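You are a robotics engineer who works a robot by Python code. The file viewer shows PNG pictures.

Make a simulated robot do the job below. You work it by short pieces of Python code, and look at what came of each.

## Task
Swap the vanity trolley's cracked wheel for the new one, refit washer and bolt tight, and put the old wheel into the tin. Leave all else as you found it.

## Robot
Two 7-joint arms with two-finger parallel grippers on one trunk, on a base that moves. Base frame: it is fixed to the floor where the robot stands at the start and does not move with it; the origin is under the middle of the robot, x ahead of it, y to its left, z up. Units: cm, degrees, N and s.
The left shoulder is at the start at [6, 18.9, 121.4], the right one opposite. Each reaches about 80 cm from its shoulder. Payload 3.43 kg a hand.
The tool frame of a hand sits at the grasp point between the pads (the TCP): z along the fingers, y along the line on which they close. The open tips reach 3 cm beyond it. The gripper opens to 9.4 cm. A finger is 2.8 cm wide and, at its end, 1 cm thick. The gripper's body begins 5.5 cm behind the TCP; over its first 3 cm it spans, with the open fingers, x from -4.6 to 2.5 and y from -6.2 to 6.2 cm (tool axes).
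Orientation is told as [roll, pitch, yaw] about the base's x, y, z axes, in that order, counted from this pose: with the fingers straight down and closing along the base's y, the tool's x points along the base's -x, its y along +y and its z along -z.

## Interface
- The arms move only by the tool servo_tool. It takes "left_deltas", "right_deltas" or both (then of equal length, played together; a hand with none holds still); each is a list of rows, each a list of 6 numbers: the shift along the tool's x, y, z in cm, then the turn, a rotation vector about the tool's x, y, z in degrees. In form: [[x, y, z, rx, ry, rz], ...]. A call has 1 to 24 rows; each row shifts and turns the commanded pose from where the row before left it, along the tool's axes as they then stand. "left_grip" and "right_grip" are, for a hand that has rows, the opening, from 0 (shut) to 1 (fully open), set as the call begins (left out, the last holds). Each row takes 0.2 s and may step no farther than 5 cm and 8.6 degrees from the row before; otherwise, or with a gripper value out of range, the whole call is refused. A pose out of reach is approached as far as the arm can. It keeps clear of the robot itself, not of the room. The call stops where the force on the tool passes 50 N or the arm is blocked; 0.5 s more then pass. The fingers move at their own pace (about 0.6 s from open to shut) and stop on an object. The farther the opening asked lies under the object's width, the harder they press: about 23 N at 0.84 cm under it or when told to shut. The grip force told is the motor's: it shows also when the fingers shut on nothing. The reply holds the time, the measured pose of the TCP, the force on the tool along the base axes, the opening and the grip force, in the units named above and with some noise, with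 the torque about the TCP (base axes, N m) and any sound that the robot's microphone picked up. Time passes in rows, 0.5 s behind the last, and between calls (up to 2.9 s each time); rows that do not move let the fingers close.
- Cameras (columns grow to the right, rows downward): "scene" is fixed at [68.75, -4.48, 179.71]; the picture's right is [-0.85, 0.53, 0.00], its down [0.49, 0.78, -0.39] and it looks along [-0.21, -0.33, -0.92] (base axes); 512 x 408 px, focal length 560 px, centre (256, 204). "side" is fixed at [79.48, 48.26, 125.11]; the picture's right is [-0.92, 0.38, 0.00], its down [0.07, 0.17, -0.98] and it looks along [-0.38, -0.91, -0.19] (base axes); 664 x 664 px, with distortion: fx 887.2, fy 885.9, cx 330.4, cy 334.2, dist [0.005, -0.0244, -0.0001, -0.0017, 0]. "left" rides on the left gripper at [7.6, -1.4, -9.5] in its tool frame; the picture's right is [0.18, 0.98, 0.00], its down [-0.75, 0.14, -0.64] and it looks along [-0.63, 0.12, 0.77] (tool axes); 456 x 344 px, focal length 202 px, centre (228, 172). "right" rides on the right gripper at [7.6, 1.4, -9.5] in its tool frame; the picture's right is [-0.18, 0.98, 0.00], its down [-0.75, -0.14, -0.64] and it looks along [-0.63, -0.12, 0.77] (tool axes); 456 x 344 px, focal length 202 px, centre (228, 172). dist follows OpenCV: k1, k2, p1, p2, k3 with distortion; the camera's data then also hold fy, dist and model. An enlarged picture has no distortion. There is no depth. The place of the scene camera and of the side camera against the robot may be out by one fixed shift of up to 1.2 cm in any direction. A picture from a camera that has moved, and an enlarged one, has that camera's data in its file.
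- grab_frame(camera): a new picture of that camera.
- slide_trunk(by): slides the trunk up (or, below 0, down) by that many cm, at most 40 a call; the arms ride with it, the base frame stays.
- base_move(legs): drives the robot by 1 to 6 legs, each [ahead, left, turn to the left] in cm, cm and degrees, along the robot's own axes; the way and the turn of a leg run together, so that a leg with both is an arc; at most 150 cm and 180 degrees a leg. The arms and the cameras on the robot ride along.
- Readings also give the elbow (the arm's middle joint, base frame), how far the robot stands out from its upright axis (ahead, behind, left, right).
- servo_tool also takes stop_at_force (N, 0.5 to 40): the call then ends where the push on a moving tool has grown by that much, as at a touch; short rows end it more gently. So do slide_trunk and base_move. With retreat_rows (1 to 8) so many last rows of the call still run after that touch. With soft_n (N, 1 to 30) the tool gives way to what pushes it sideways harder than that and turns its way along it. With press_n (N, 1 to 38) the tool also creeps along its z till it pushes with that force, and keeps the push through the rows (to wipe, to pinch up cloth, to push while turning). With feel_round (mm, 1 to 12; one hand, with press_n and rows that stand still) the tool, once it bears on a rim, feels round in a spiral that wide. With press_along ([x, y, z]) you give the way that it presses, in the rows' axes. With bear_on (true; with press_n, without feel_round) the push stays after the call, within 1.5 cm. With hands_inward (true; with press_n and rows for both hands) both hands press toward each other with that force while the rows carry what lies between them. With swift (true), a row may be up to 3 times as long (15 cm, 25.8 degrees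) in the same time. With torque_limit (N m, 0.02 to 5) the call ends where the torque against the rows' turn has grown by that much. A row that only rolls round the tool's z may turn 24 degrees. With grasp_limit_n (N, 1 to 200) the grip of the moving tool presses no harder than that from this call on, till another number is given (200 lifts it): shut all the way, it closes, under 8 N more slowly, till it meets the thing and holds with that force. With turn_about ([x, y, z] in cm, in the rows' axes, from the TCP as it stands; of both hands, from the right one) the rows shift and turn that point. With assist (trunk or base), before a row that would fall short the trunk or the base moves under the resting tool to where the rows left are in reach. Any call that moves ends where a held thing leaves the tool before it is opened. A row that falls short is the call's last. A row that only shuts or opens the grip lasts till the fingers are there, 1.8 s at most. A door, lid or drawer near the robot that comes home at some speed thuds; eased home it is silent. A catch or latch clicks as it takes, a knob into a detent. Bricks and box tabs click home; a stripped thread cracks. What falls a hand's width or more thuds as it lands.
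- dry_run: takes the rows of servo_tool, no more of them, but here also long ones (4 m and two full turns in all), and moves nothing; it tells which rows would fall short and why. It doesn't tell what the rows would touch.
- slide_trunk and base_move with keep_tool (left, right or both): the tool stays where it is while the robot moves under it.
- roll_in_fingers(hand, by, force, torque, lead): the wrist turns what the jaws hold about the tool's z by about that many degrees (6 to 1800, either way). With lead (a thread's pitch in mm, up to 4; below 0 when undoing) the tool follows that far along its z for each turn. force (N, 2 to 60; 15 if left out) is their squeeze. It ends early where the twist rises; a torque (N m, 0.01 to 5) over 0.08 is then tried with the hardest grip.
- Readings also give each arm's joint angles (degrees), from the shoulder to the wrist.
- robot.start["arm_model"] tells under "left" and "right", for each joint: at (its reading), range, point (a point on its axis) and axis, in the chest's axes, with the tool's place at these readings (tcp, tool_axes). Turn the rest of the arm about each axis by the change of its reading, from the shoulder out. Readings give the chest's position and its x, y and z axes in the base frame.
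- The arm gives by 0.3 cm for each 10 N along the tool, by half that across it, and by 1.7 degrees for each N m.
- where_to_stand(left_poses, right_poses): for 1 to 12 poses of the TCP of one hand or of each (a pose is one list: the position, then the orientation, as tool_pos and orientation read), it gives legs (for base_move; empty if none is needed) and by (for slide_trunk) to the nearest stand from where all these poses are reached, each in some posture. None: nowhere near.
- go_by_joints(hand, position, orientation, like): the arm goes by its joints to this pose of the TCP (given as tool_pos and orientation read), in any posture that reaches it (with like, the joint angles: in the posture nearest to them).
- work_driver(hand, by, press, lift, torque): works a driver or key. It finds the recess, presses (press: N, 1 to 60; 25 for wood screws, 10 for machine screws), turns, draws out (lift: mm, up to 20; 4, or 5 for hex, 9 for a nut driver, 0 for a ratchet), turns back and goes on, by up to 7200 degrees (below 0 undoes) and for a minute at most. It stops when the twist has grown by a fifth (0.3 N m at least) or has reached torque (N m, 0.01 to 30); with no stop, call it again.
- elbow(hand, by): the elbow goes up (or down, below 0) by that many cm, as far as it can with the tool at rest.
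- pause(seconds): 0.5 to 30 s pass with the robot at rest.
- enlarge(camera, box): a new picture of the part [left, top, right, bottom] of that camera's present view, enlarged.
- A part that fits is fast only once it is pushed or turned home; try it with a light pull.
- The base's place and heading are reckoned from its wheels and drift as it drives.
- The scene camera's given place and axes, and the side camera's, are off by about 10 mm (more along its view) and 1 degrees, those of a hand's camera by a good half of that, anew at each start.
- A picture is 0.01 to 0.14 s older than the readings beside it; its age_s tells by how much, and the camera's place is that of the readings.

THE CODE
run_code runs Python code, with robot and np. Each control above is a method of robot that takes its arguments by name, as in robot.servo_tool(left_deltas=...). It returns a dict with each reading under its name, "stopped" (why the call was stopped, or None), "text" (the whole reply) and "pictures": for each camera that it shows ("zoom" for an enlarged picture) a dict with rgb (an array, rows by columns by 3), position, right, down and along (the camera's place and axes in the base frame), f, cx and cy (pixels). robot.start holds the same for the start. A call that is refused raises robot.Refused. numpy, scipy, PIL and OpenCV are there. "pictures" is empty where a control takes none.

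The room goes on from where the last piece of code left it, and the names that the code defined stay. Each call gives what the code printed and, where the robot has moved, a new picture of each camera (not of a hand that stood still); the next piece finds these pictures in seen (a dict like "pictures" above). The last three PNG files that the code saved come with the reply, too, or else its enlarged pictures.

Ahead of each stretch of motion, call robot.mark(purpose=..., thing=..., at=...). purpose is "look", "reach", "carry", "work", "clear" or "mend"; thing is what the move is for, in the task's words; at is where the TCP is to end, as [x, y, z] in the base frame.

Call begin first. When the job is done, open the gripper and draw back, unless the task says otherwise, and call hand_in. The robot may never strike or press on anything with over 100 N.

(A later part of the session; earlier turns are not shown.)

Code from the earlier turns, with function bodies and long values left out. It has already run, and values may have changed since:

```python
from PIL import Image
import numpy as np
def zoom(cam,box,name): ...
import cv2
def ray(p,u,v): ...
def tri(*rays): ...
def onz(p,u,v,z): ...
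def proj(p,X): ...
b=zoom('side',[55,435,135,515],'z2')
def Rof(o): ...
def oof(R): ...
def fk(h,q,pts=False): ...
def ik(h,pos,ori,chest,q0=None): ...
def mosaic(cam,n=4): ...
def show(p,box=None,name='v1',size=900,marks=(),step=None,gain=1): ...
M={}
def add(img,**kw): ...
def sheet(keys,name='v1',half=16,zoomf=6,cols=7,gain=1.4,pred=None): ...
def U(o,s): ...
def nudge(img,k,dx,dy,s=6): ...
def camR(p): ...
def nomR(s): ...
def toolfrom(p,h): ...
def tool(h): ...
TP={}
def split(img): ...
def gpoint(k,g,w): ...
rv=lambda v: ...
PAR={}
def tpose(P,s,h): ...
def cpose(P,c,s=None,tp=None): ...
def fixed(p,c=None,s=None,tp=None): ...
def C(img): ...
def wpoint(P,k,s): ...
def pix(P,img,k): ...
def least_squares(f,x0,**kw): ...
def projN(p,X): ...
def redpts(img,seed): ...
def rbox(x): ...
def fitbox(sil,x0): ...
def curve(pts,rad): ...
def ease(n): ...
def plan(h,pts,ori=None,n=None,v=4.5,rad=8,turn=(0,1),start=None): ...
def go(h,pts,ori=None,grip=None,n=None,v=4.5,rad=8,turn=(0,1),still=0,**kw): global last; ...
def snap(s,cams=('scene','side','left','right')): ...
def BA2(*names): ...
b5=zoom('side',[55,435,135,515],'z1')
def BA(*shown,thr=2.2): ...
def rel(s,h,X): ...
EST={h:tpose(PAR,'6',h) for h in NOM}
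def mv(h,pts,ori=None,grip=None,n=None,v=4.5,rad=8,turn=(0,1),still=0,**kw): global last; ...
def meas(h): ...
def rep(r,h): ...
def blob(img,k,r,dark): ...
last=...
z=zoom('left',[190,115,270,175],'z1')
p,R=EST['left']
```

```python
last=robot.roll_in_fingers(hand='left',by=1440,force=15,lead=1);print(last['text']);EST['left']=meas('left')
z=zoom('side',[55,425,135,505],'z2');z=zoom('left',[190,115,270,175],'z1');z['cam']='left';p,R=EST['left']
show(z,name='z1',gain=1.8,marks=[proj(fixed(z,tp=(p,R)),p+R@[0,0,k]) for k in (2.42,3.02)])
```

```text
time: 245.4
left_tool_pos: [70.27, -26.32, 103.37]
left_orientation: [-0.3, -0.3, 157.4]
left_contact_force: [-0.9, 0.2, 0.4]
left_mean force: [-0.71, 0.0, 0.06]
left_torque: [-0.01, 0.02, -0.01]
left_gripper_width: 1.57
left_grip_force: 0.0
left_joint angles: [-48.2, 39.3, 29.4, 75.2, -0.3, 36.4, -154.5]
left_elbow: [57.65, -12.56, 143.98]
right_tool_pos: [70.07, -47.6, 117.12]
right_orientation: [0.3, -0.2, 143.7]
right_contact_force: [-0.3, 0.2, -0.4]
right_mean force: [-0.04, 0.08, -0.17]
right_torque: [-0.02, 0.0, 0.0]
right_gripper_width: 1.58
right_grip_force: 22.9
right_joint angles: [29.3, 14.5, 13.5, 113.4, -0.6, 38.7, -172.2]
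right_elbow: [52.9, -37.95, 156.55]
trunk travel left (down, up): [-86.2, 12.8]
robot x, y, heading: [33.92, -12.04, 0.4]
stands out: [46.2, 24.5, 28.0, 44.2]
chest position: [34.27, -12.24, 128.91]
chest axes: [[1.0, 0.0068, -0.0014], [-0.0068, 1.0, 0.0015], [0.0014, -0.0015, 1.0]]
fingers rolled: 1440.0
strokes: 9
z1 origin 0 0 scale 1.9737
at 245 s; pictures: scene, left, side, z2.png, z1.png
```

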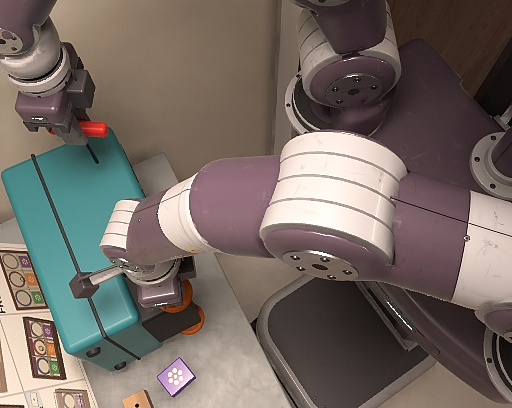

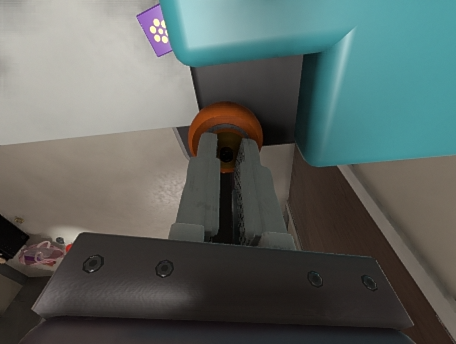

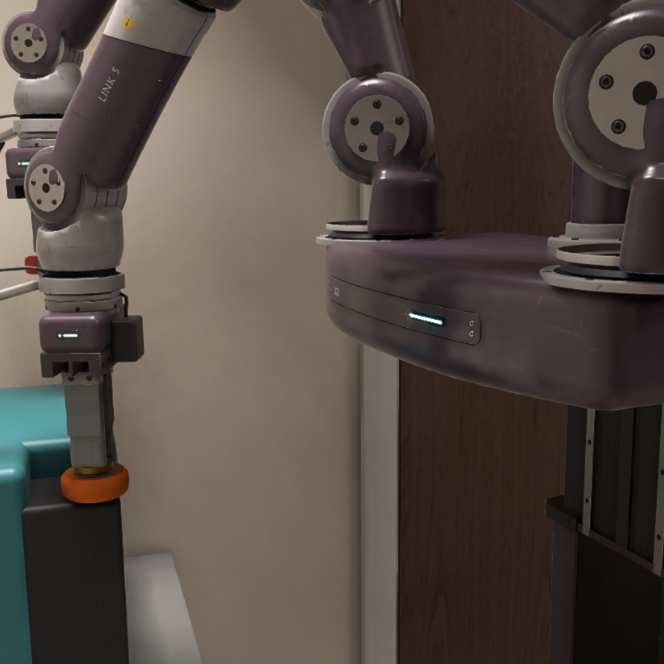

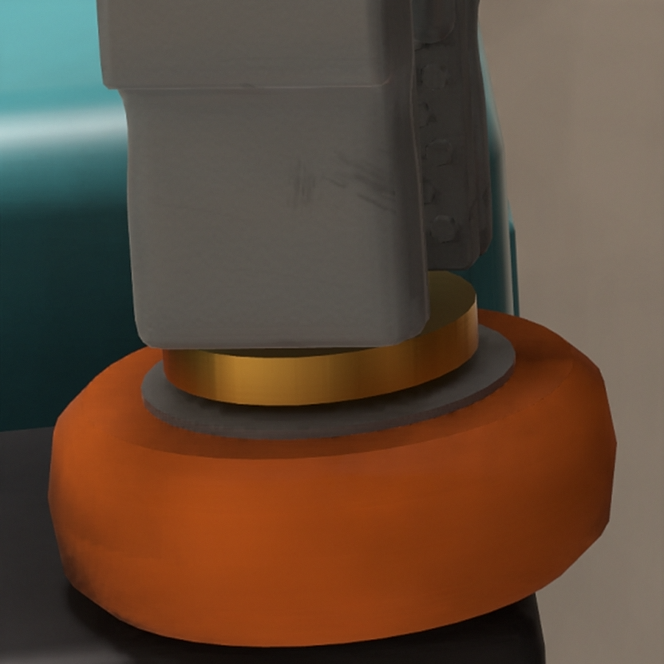

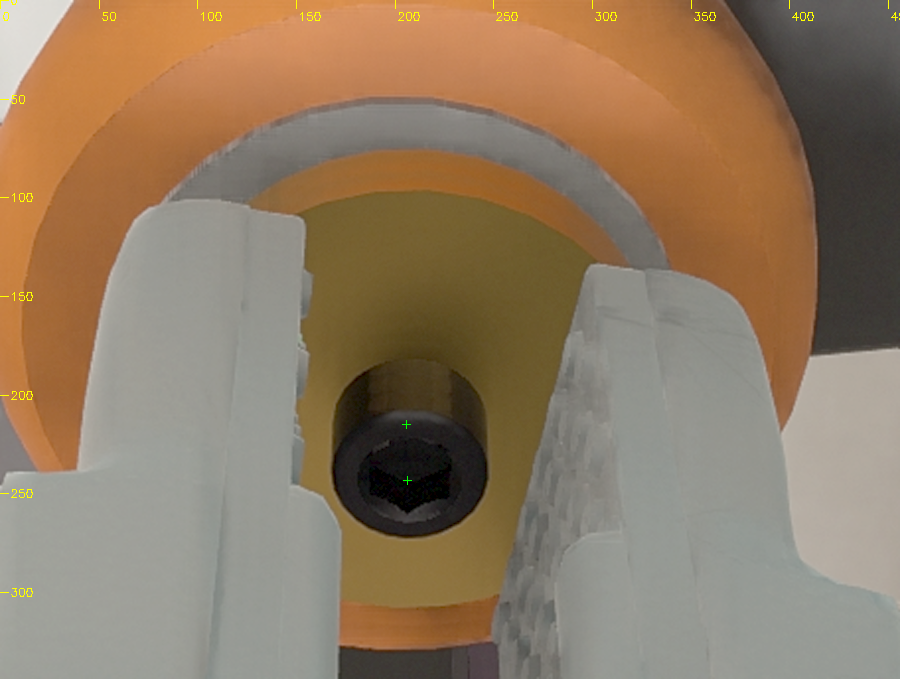

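```python
EST['right']=meas('right');p=EST['left'][0];A=PAR['pt','axle'].copy()
Rk=Rof([0,0,144]);tgt=np.array([A[0],A[1],102.2])-Rk@PAR['pt','r_tip']
lr=plan('left',[p+[0,0,5],[64,16,114]],[0,0,-125],rad=3,turn=(.08,1),start=EST['left'])
rr=plan('right',[tgt+[0,0,3],tgt],Rk,rad=3,start=EST['right'])
rr=[[0]*6]*(len(lr)-len(rr))+rr
print(len(lr),tgt,robot.dry_run(left_deltas=lr,right_deltas=rr)['text'])
robot.mark(purpose='carry',thing='hex key to the bolt',at=tgt.tolist())
last=robot.servo_tool(left_deltas=lr,right_deltas=rr,left_grip=1);rep(last,'right');rep(last,'left')
snap('23',('side','scene'));TP['23','right']=EST['right']=meas('right');EST['left']=meas('left')
show(M['side23'],[276,1700,476,1900],name='v1',size=1000,gain=1.5)
show(M['scene23'],[643,1115,723,1195],name='v2',size=800,gain=1.8)
```

```text
13 [ 70.28 -26.4  114.1 ] every row is in reach
right t 249.1 cam [ 70.61 -26.18 114.04] [  0.29   0.19 144.12] read [70.6, -26.12, 114.18] [0.4, 0.2, 144.1] F [0.2, -0.6, -0.5] T [-0.05, 0.03, 0.01] w 1.58 g 23.4 stopped None
left t 249.1 cam [ 63.69  15.98 113.84] [   0.02   -0.24 -124.7 ] read [63.71, 15.91, 113.96] [0.1, -0.2, -124.8] F [-0.4, 0.6, 0.1] T [0.01, -0.03, 0.0] w 9.36 g 0.0 stopped None
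v1 origin 276 1700 scale 5.0
v2 origin 643 1115 scale 10.0
at 249 s; pictures: scene, right, left, side, v1.png, v2.png
```

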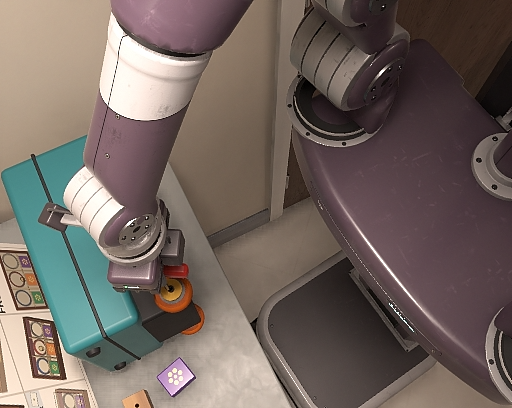

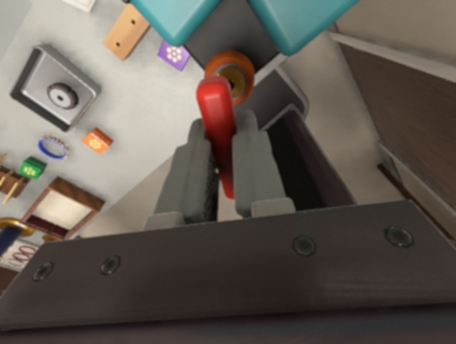

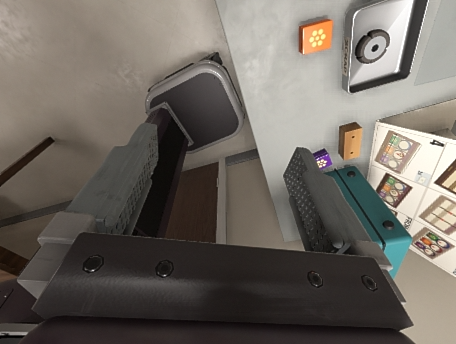

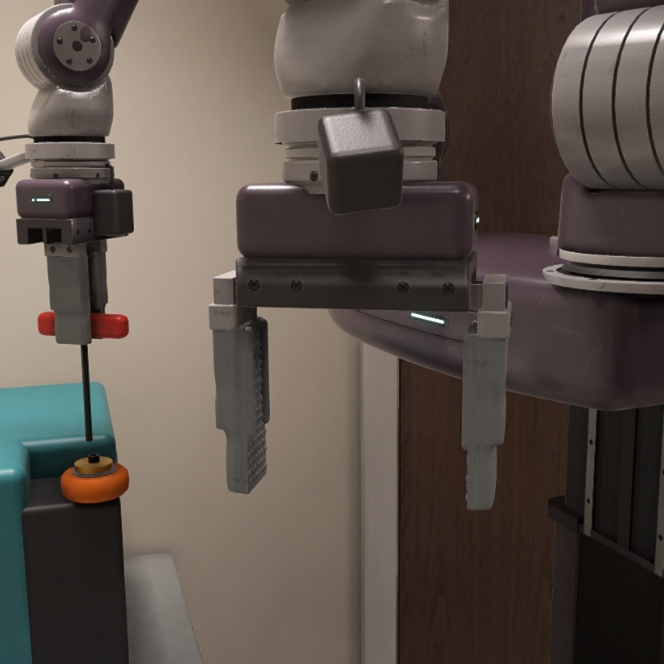

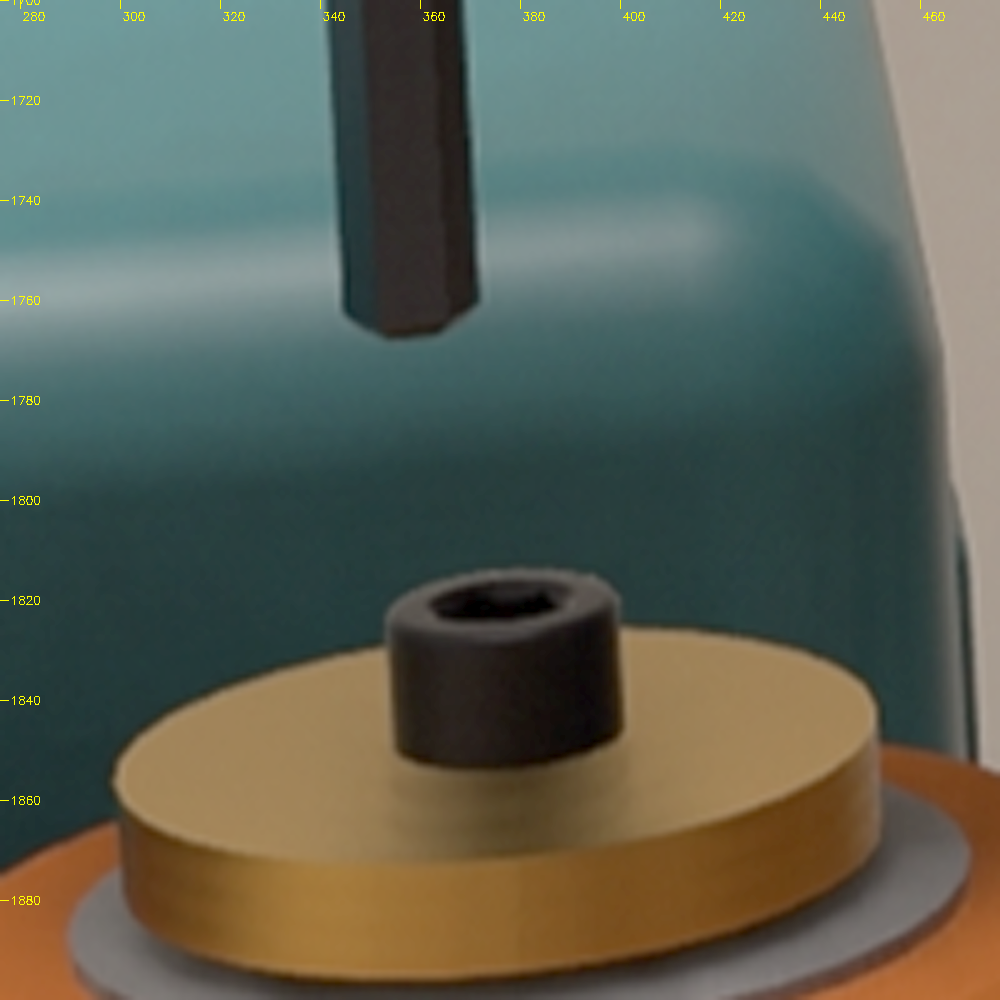

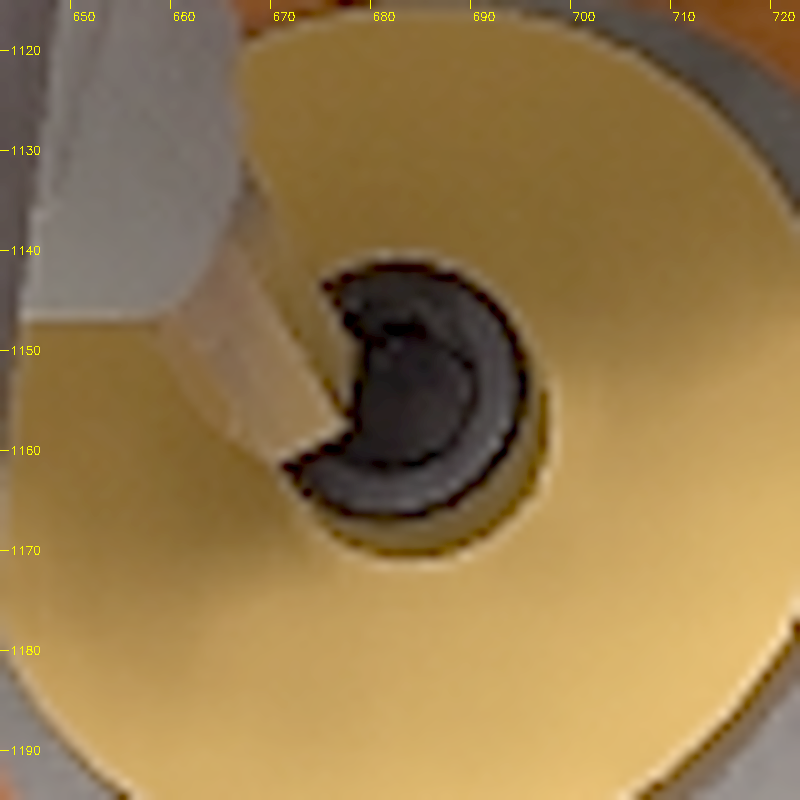

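```python
tip=tri(ray(C('side23'),358.3,1766),ray(C('scene23'),671.4,1153.8));bo=tri(ray(C('side23'),376.5,1820.4),ray(C('scene23'),682.2,1154.2));print(tip,bo)
p,R=EST['right'];rt=R.T@(tip[0]-p);print('tip in tool',rt)
tgt=bo[0]+[.04,.04,.55]-Rk@rt
mv('right',[tgt],Rk,n=2)
snap('24',('side','scene'))
show(M['side24'],[276,1700,476,1900],name='v1',size=1000,gain=1.5)
show(M['scene24'],[643,1115,723,1195],name='v2',size=800,gain=1.8)
```

```text
(array([ 70.44, -26.16, 102.14]), [0.004027468015102252, 0.004027468015066984]) (array([ 70.12, -26.32, 100.82]), [0.014101088283259336, 0.014101088283240568])
tip in tool [-0.17  0.03 11.97]
right t 249.9 cam [ 70.08 -26.29 113.27] [ -0.07   0.21 144.07] read [70.05, -26.27, 113.41] [-0.2, 0.1, 144.2] F [0.8, -0.3, -0.2] T [0.01, -0.02, -0.01] w 1.58 g 23.4 stopped None
v1 origin 276 1700 scale 5.0
v2 origin 643 1115 scale 10.0
at 250 s; pictures: scene, right, side, v1.png, v2.png
```

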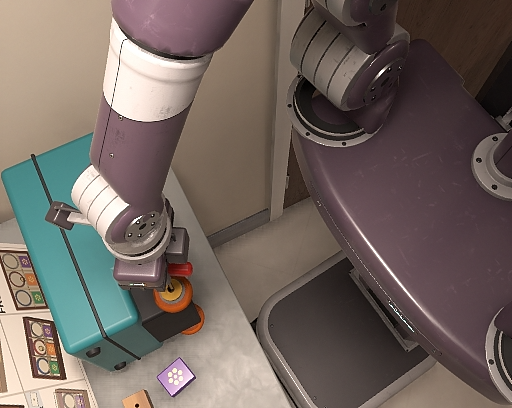

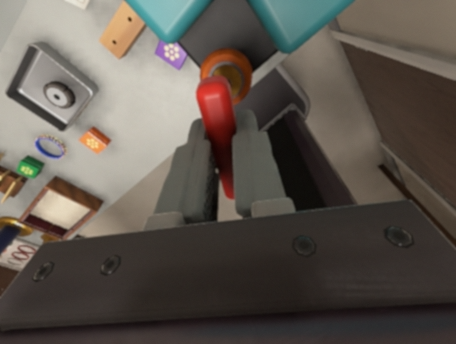

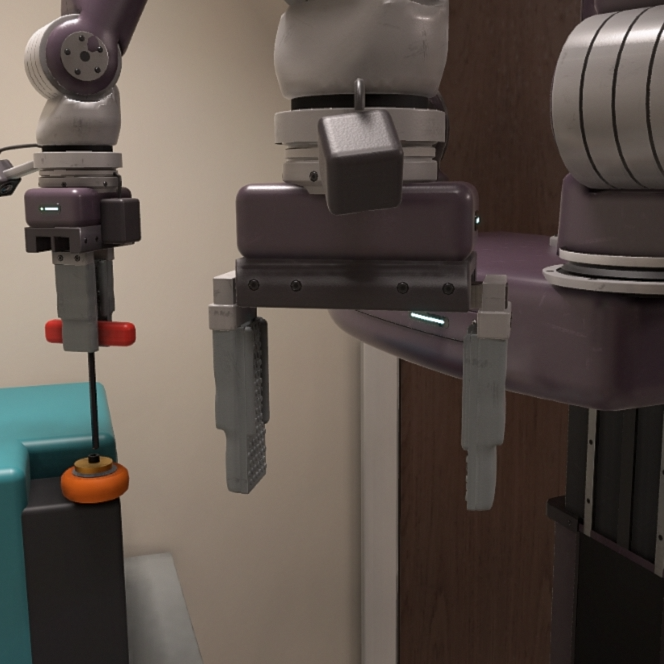

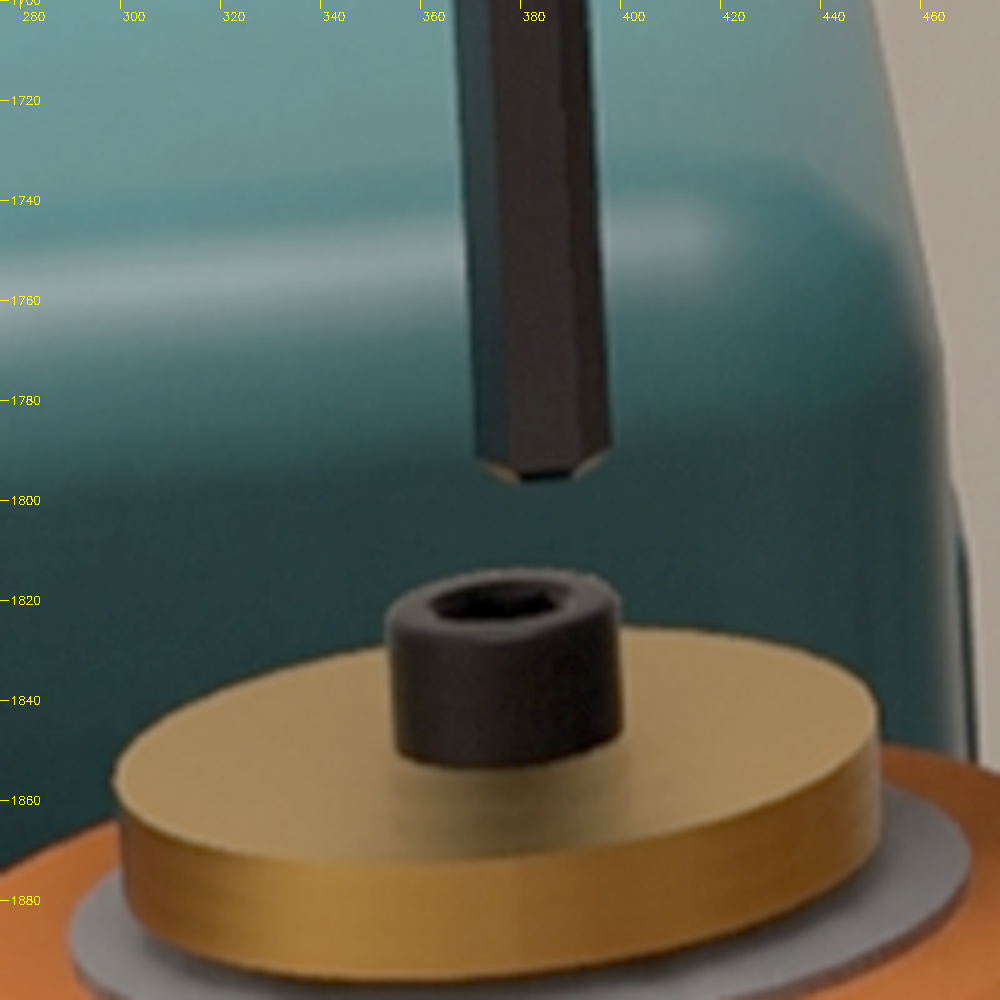

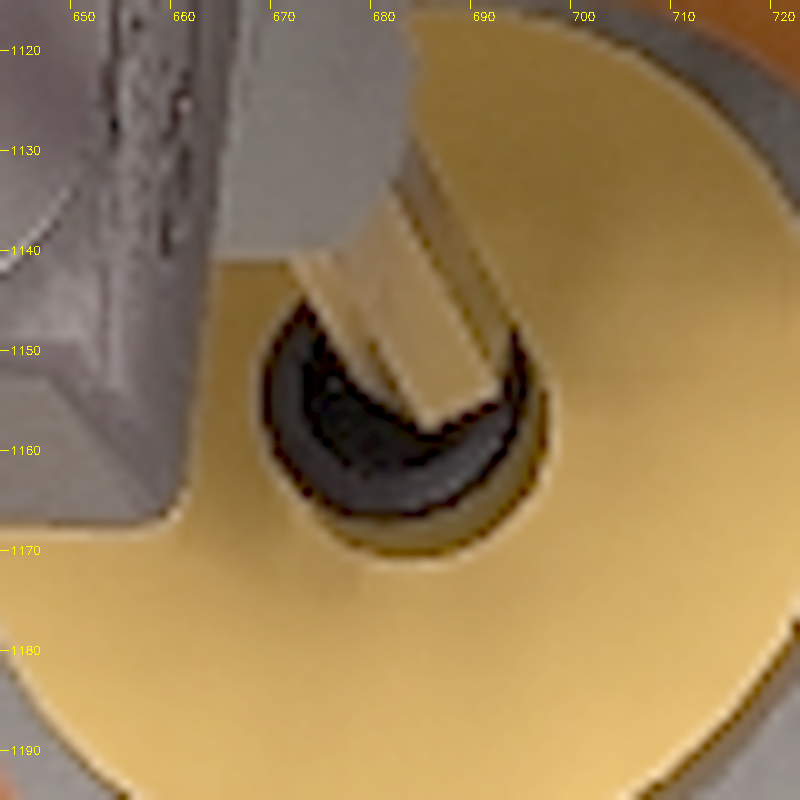

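```python
robot.mark(purpose='work',thing='bolt',at=[70.2,-26.35,112.4])
p=EST['right'][0]
mv('right',[p+[.1,0,-.05]],n=1)
z=zoom('side',[55,425,135,505],'z1')
last=robot.work_driver(hand='right',by=720,press=10,lift=5,torque=1.0);print(last['text'])
snap('25',('side','scene','right'))
show(M['side25'],[276,1700,476,1900],name='v1',size=1000,gain=1.5)
show(M['side25'],[0,1100,800,2100],name='v2',size=1000,gain=1.3)
```

```text
right t 250.6 cam [ 70.24 -26.34 113.2 ] [ -0.14   0.12 144.17] read [70.11, -26.16, 113.32] [-0.2, 0.1, 144.2] F [0.4, -0.2, -0.4] T [0.03, 0.03, 0.01] w 1.58 g 23.4 stopped None
time: 268.1
left_tool_pos: [63.73, 15.9, 113.98]
left_orientation: [0.1, -0.3, -124.8]
left_contact_force: [0.8, -0.3, 0.7]
left_torque: [0.0, -0.02, -0.02]
left_gripper_width: 9.36
left_grip_force: 0.0
left_joint angles: [20.5, -3.9, 33.8, 122.7, 0.5, 27.5, -146.1]
left_elbow: [49.17, 10.65, 156.8]
right_tool_pos: [70.16, -26.26, 112.28]
right_orientation: [0.1, 0.3, -88.9]
right_contact_force: [-0.8, 1.3, -1.8]
right_torque: [0.09, 0.09, 0.04]
right_gripper_width: 1.58
right_grip_force: 22.8
right_joint angles: [-8.0, 11.1, 24.2, 118.4, 0.7, 26.3, 96.7]
right_elbow: [55.08, -28.43, 155.56]
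trunk travel left (down, up): [-86.2, 12.8]
robot x, y, heading: [33.92, -12.04, 0.4]
stands out: [40.8, 24.5, 37.5, 26.3]
chest position: [34.17, -11.93, 128.92]
chest axes: [[1.0, 0.0067, -0.0011], [-0.0067, 1.0, -0.0003], [0.0011, 0.0003, 1.0]]
turned: 204.0
stopped: the grip bears no more twist
v1 origin 276 1700 scale 5.0
v2 origin 0 1100 scale 1.0
at 268 s; pictures: scene, right, side, z1.png, v1.png, v2.png
```

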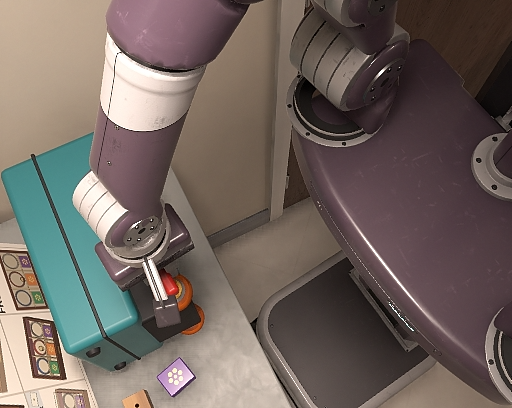

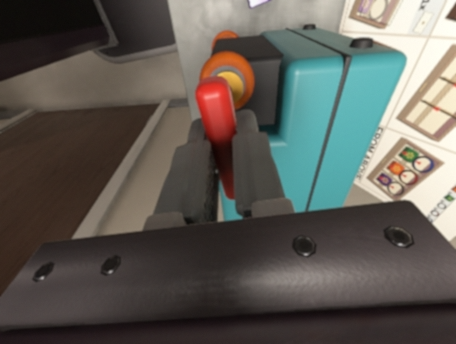

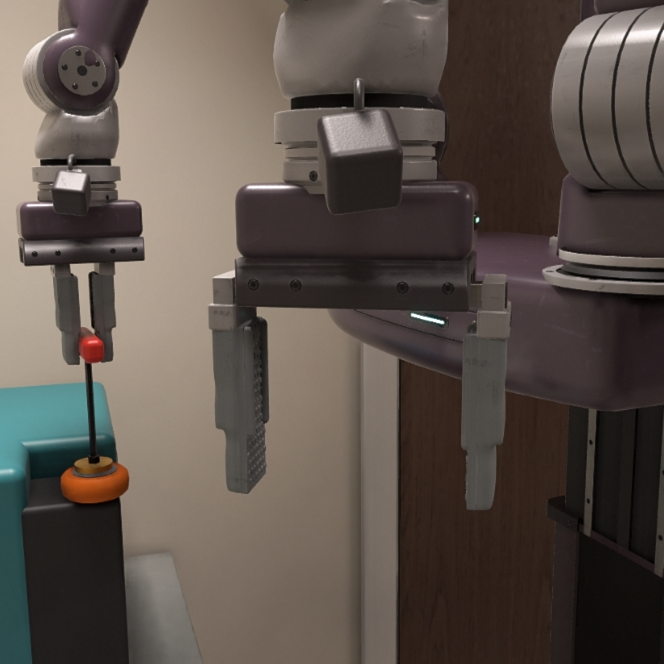

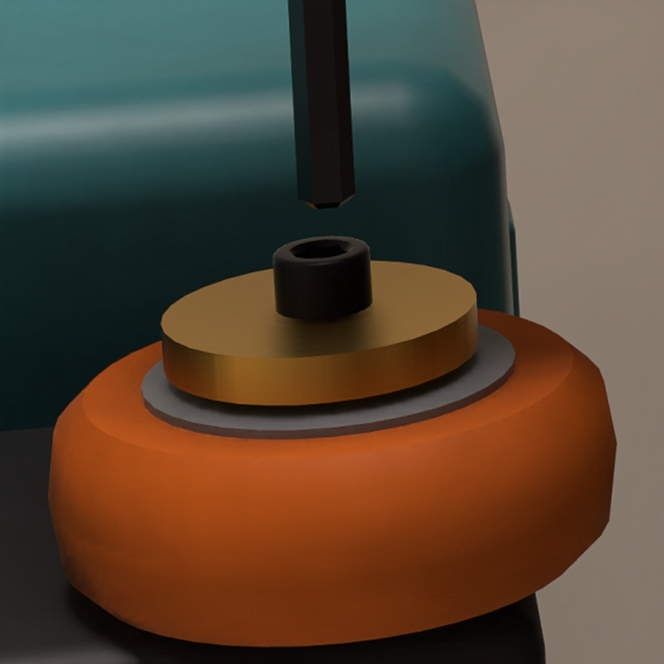

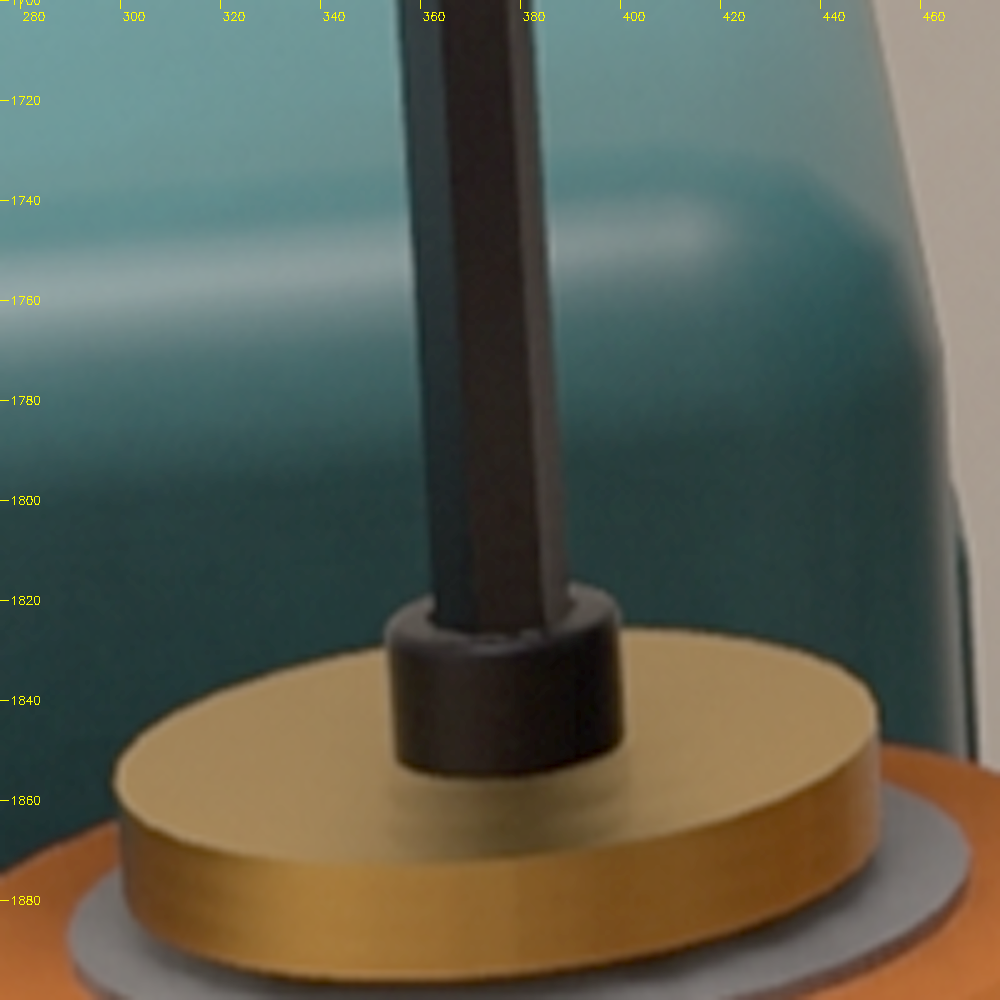

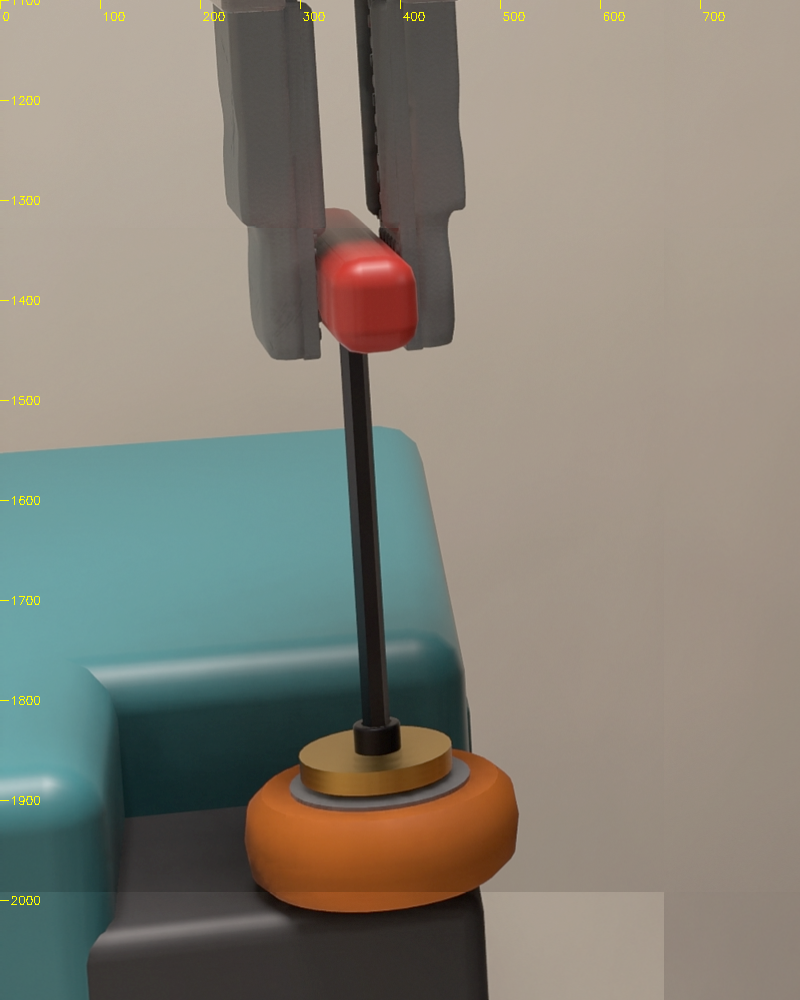

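```python
last=robot.servo_tool(right_deltas=[[0,0,.03,0,0,2]]*5,turn_about=[-.17,.03,11.95],torque_limit=.9);rep(last,'right');print([l for l in last['text'].split('\n') if 'sound' in l or 'heard' in l])
z=zoom('right',[160,60,290,210],'z1');z=zoom('side',[55,425,135,505],'z2')
```

```text
right t 270.1 cam [ 70.35 -26.15 112.12] [  0.16   0.09 -98.04] read [70.15, -26.14, 112.32] [0.2, 0.0, -98.1] F [-2.0, 1.4, 5.2] T [0.04, 0.08, 0.55] w 1.6 g 23.1 stopped None
[]
at 270 s; pictures: scene, right, side, z1.png, z2.png
```

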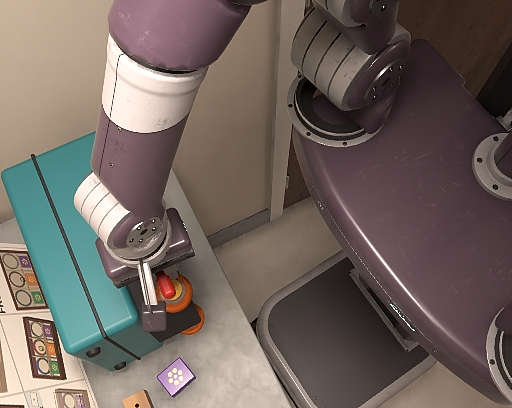

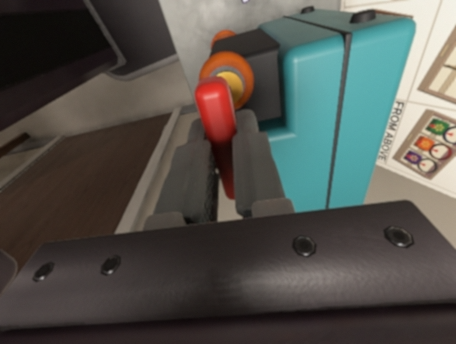

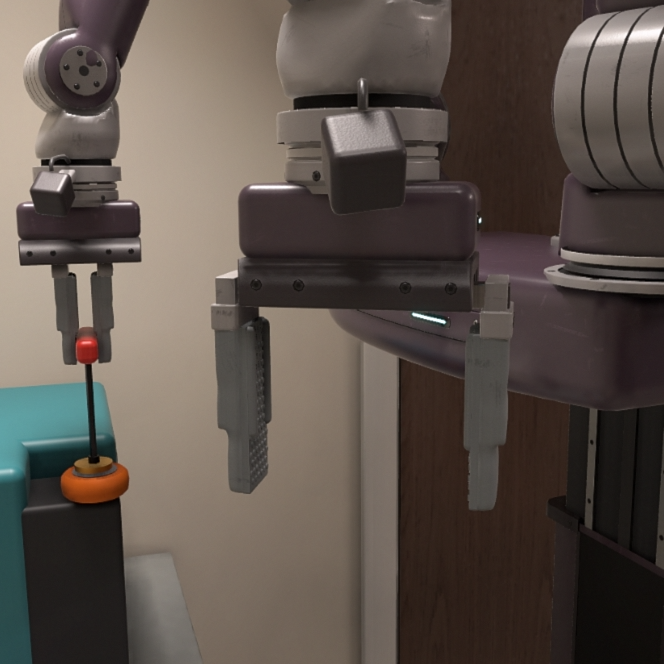

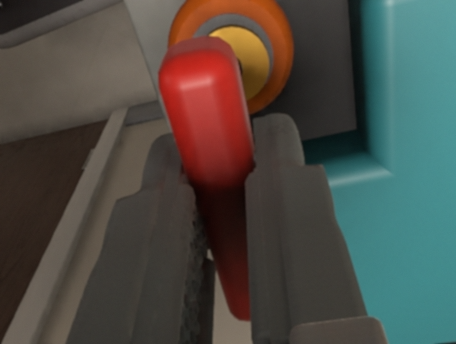

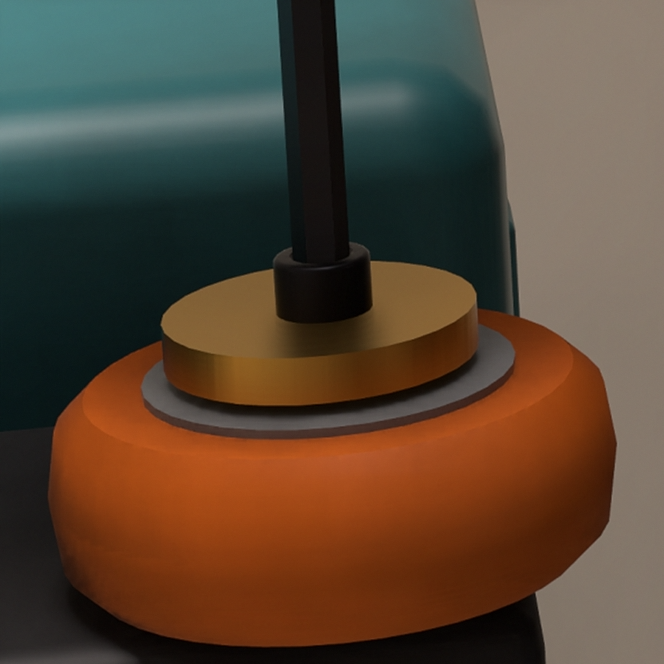

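```python
last=robot.servo_tool(right_deltas=[[0,0,0,0,0,1.5]]*4,turn_about=[-.17,.03,11.95],torque_limit=.3);rep(last,'right')
z=zoom('right',[160,60,290,210],'z1');z=zoom('side',[55,425,135,505],'z2')
```

```text
right t 271.4 cam [ 70.23 -26.24 112.19] [   0.05    0.47 -104.33] read [70.12, -26.35, 112.21] [0.0, 0.3, -104.2] F [-0.2, 1.3, 1.3] T [0.01, 0.04, 0.52] w 1.61 g 23.3 stopped None
at 271 s; pictures: scene, right, side, z1.png, z2.png
```

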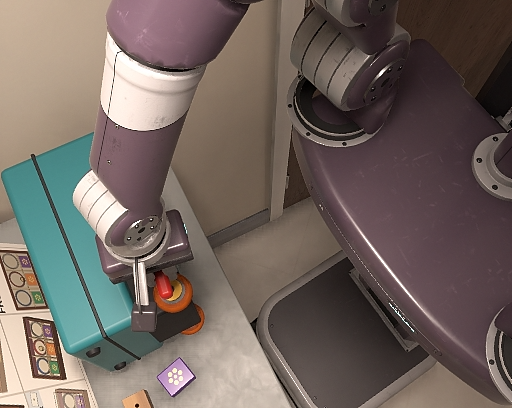

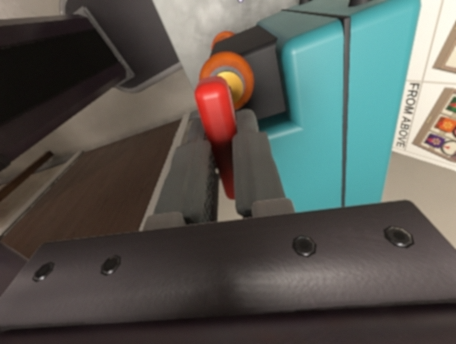

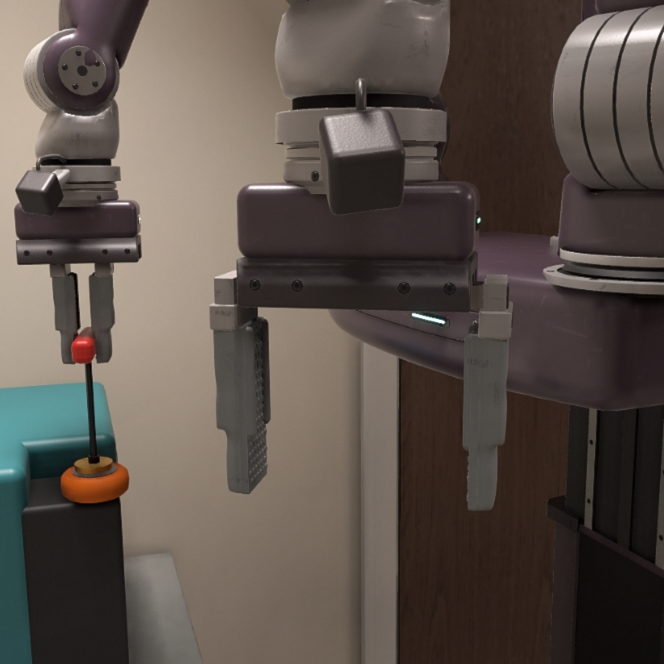

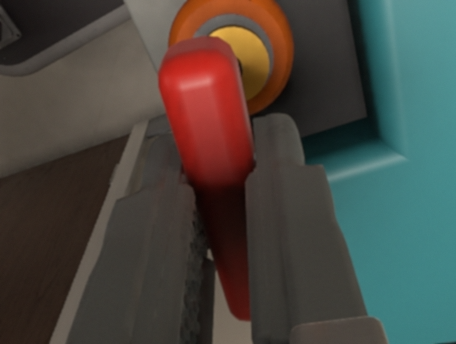

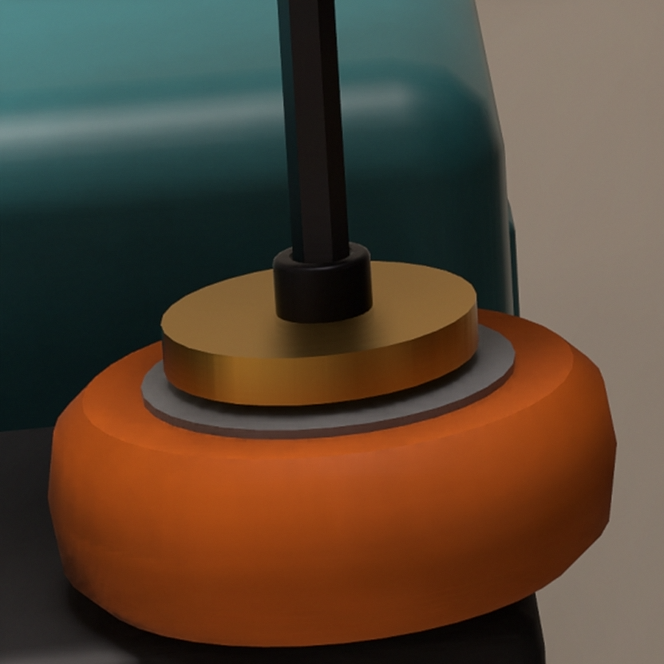

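```python
now=np.mean([robot.enlarge(camera='side',box=[55,435,135,515])['pictures']['zoom']['rgb'].astype(float) for _ in range(6)],0)
def edge(im,x0,x1,y0,y1,ch):
    out=[]
    for x in range(x0,x1):
        c=(im[y0:y1,x].astype(float))@ch;a,b_=c[:3].mean(),c[-3:].mean();out.append(y0+np.sum((c-b_)/(a-b_)))
    return np.mean(out)
gold=np.array([1,0,-1.]);teal=np.array([-1,.5,.5])
for n,im,o in (('start',b['rgb'],0),('undone666',b5['rgb'],-16),('now',now,0)):
    print(n,'head bottom %.2f'%edge(im,305,335,231,249,gold),'shoulderL %.2f'%edge(im,281,287,158+o,176+o,teal),'shoulderR %.2f'%edge(im,353,360,153+o,171+o,teal),'washer back %.2f'%edge(im,385,420,172,190,gold))
for n in ('side0','side4','side23','side24','side25'):
    im=M[n]['rgb'];print(n,'bottom %.2f'%edge(im,370,384,1848,1862,gold),'shL %.2f'%edge(im,356,360,1812,1826,teal),'shR %.2f'%edge(im,392,396,1810,1824,teal),'washer back %.2f'%edge(im,408,425,1820,1833,gold))
Image.fromarray(np.hstack([cv2.resize(np.clip(255*(i[140:260,255:390]/255.)**.6,0,255).astype(np.uint8),None,fx=5,fy=5,interpolation=cv2.INTER_CUBIC) for i in (b['rgb'],now)])).save('v1.png')
```

```text
start head bottom 239.91 shoulderL 166.96 shoulderR 160.44 washer back 179.17
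undone666 head bottom 238.24 shoulderL 149.55 shoulderR 143.70 washer back 178.76
now head bottom 240.32 shoulderL 166.69 shoulderR 160.06 washer back 179.83
side0 bottom 1855.59 shL 1820.89 shR 1817.51 washer back 1826.44
side4 bottom 1855.72 shL 1820.57 shR 1817.22 washer back 1826.37
side23 bottom 1854.23 shL 1817.97 shR 1814.22 washer back 1826.60
side24 bottom 1854.43 shL 1818.09 shR 1813.95 washer back 1826.60
side25 bottom 1855.81 shL 1820.47 shR 1817.20 washer back 1826.74
at 271 s; pictures: v1.png
```

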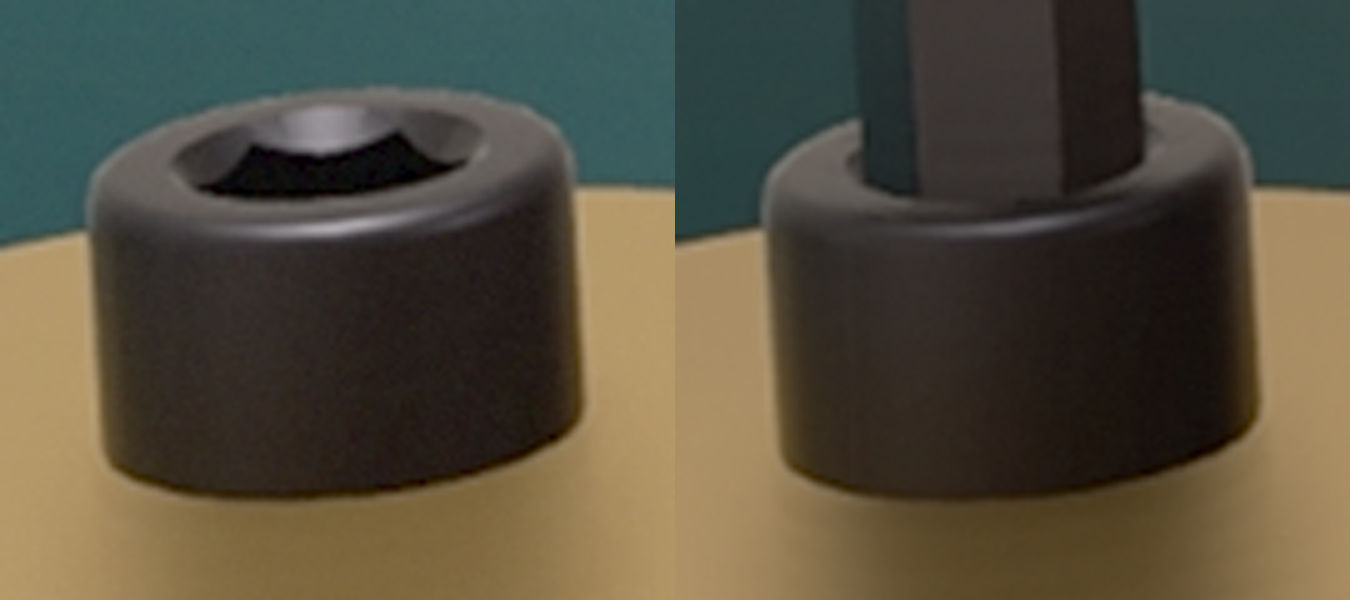

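```python
for i in range(3):
    last=robot.pause(seconds=.5);print(last['time'],last['right_torque'],last['right_orientation'],last['right_gripper_width'],[k for k in last if k not in robot.start])
```

```text
271.9 [-0.02, 0.04, 0.5] [0.0, 0.3, -104.3] 1.61 ['left_mean force', 'right_mean force']
272.4 [-0.04, 0.07, 0.45] [0.0, 0.3, -104.3] 1.61 ['left_mean force', 'right_mean force']
272.9 [-0.04, 0.02, 0.44] [0.0, 0.3, -104.3] 1.61 ['left_mean force', 'right_mean force']
at 273 s; pictures: scene, side
```

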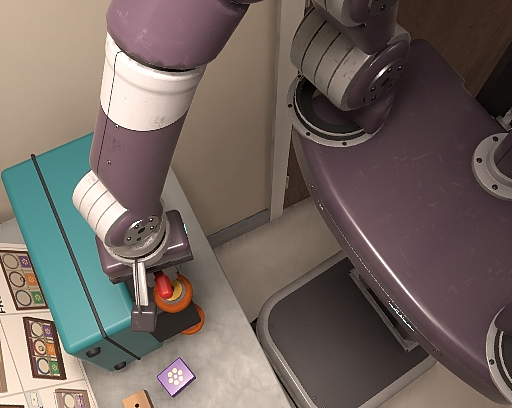

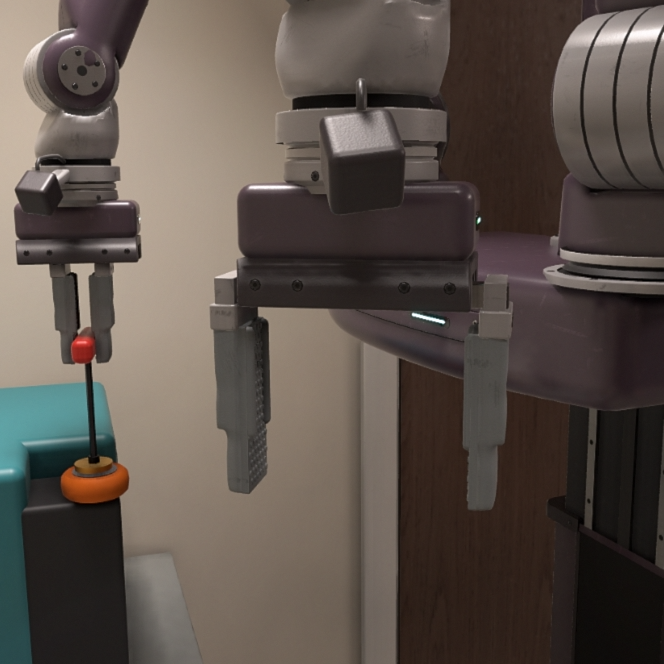

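```python
robot.mark(purpose='clear',thing='bolt',at=[70.15,-26.2,114])
last=robot.servo_tool(right_deltas=[[0,0,0,0,0,-3],[0,0,-.1,0,0,0],[0,0,-.4,0,0,0],[0,0,-1.2,0,0,0]],turn_about=[-.17,.03,11.95]);rep(last,'right')
z=zoom('side',[55,435,135,515],'z1')
EST['right']=meas('right');p=EST['right'][0];K=PAR['pt','keyhole'].copy();Rk=Rof([0,0,-5.6]);rt=np.array([-.17,.03,11.95])
tgt=K+[0,0,1.2]-Rk@rt
pts=[p+[0,0,3],[81,-14,116.5],tgt+[0,0,10],tgt]
print(tgt,robot.dry_run(right_deltas=plan('right',pts,Rk,rad=6,turn=(0,.85),start=EST['right']))['text'])
z=zoom('side',[20,280,200,520],'z2')
```

```text
right t 274.2 cam [ 69.87 -26.39 113.68] [   0.38    0.2  -101.97] read [70.01, -26.45, 113.74] [0.3, 0.2, -102.0] F [-0.4, 0.6, -0.4] T [0.0, -0.03, 0.01] w 1.58 g 22.8 stopped None
[ 85.15 -13.08  92.51] every row is in reach
at 274 s; pictures: scene, right, side, z1.png, z2.png
```

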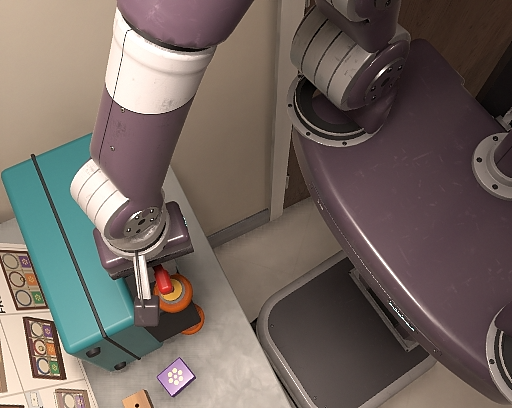

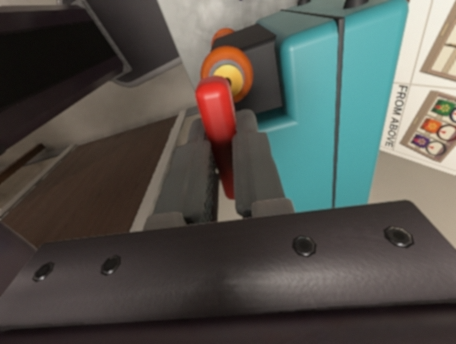

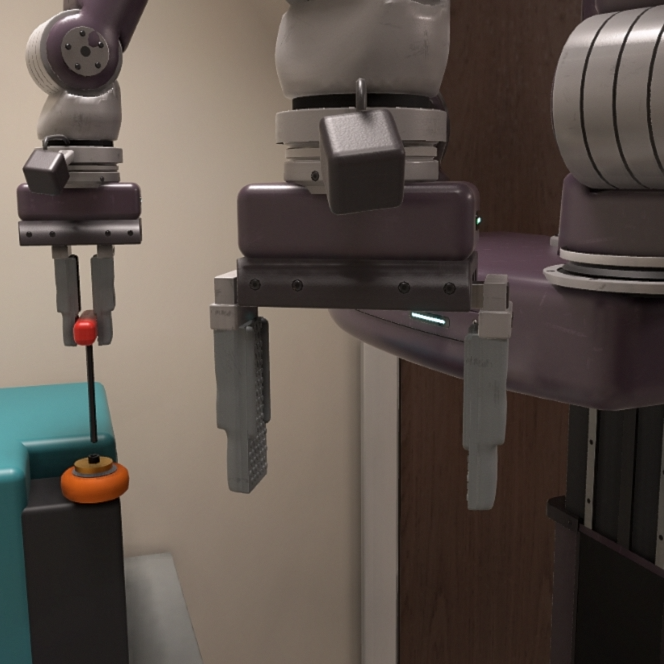

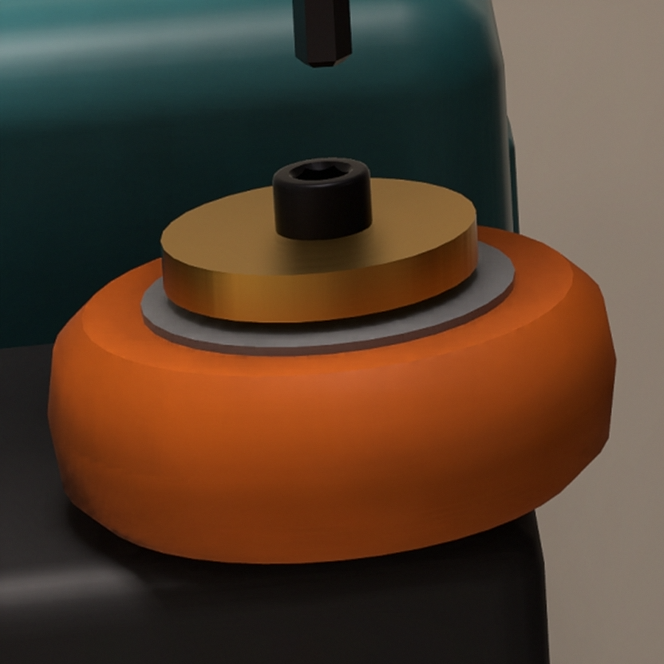

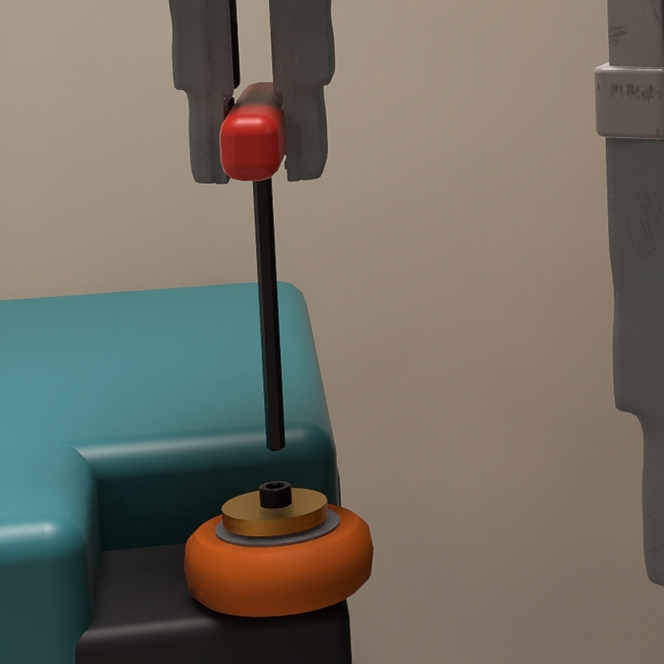

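```python
now=np.mean([robot.enlarge(camera='side',box=[55,435,135,515])['pictures']['zoom']['rgb'].astype(float) for _ in range(4)],0)
Image.fromarray(np.vstack([cv2.resize(np.clip(255*(i[148:200,265:380]/255.)**.5,0,255).astype(np.uint8),None,fx=8,fy=8,interpolation=cv2.INTER_CUBIC) for i in (b['rgb'],now)])).save('v1.png')
```

```text
at 274 s; pictures: v1.png
```

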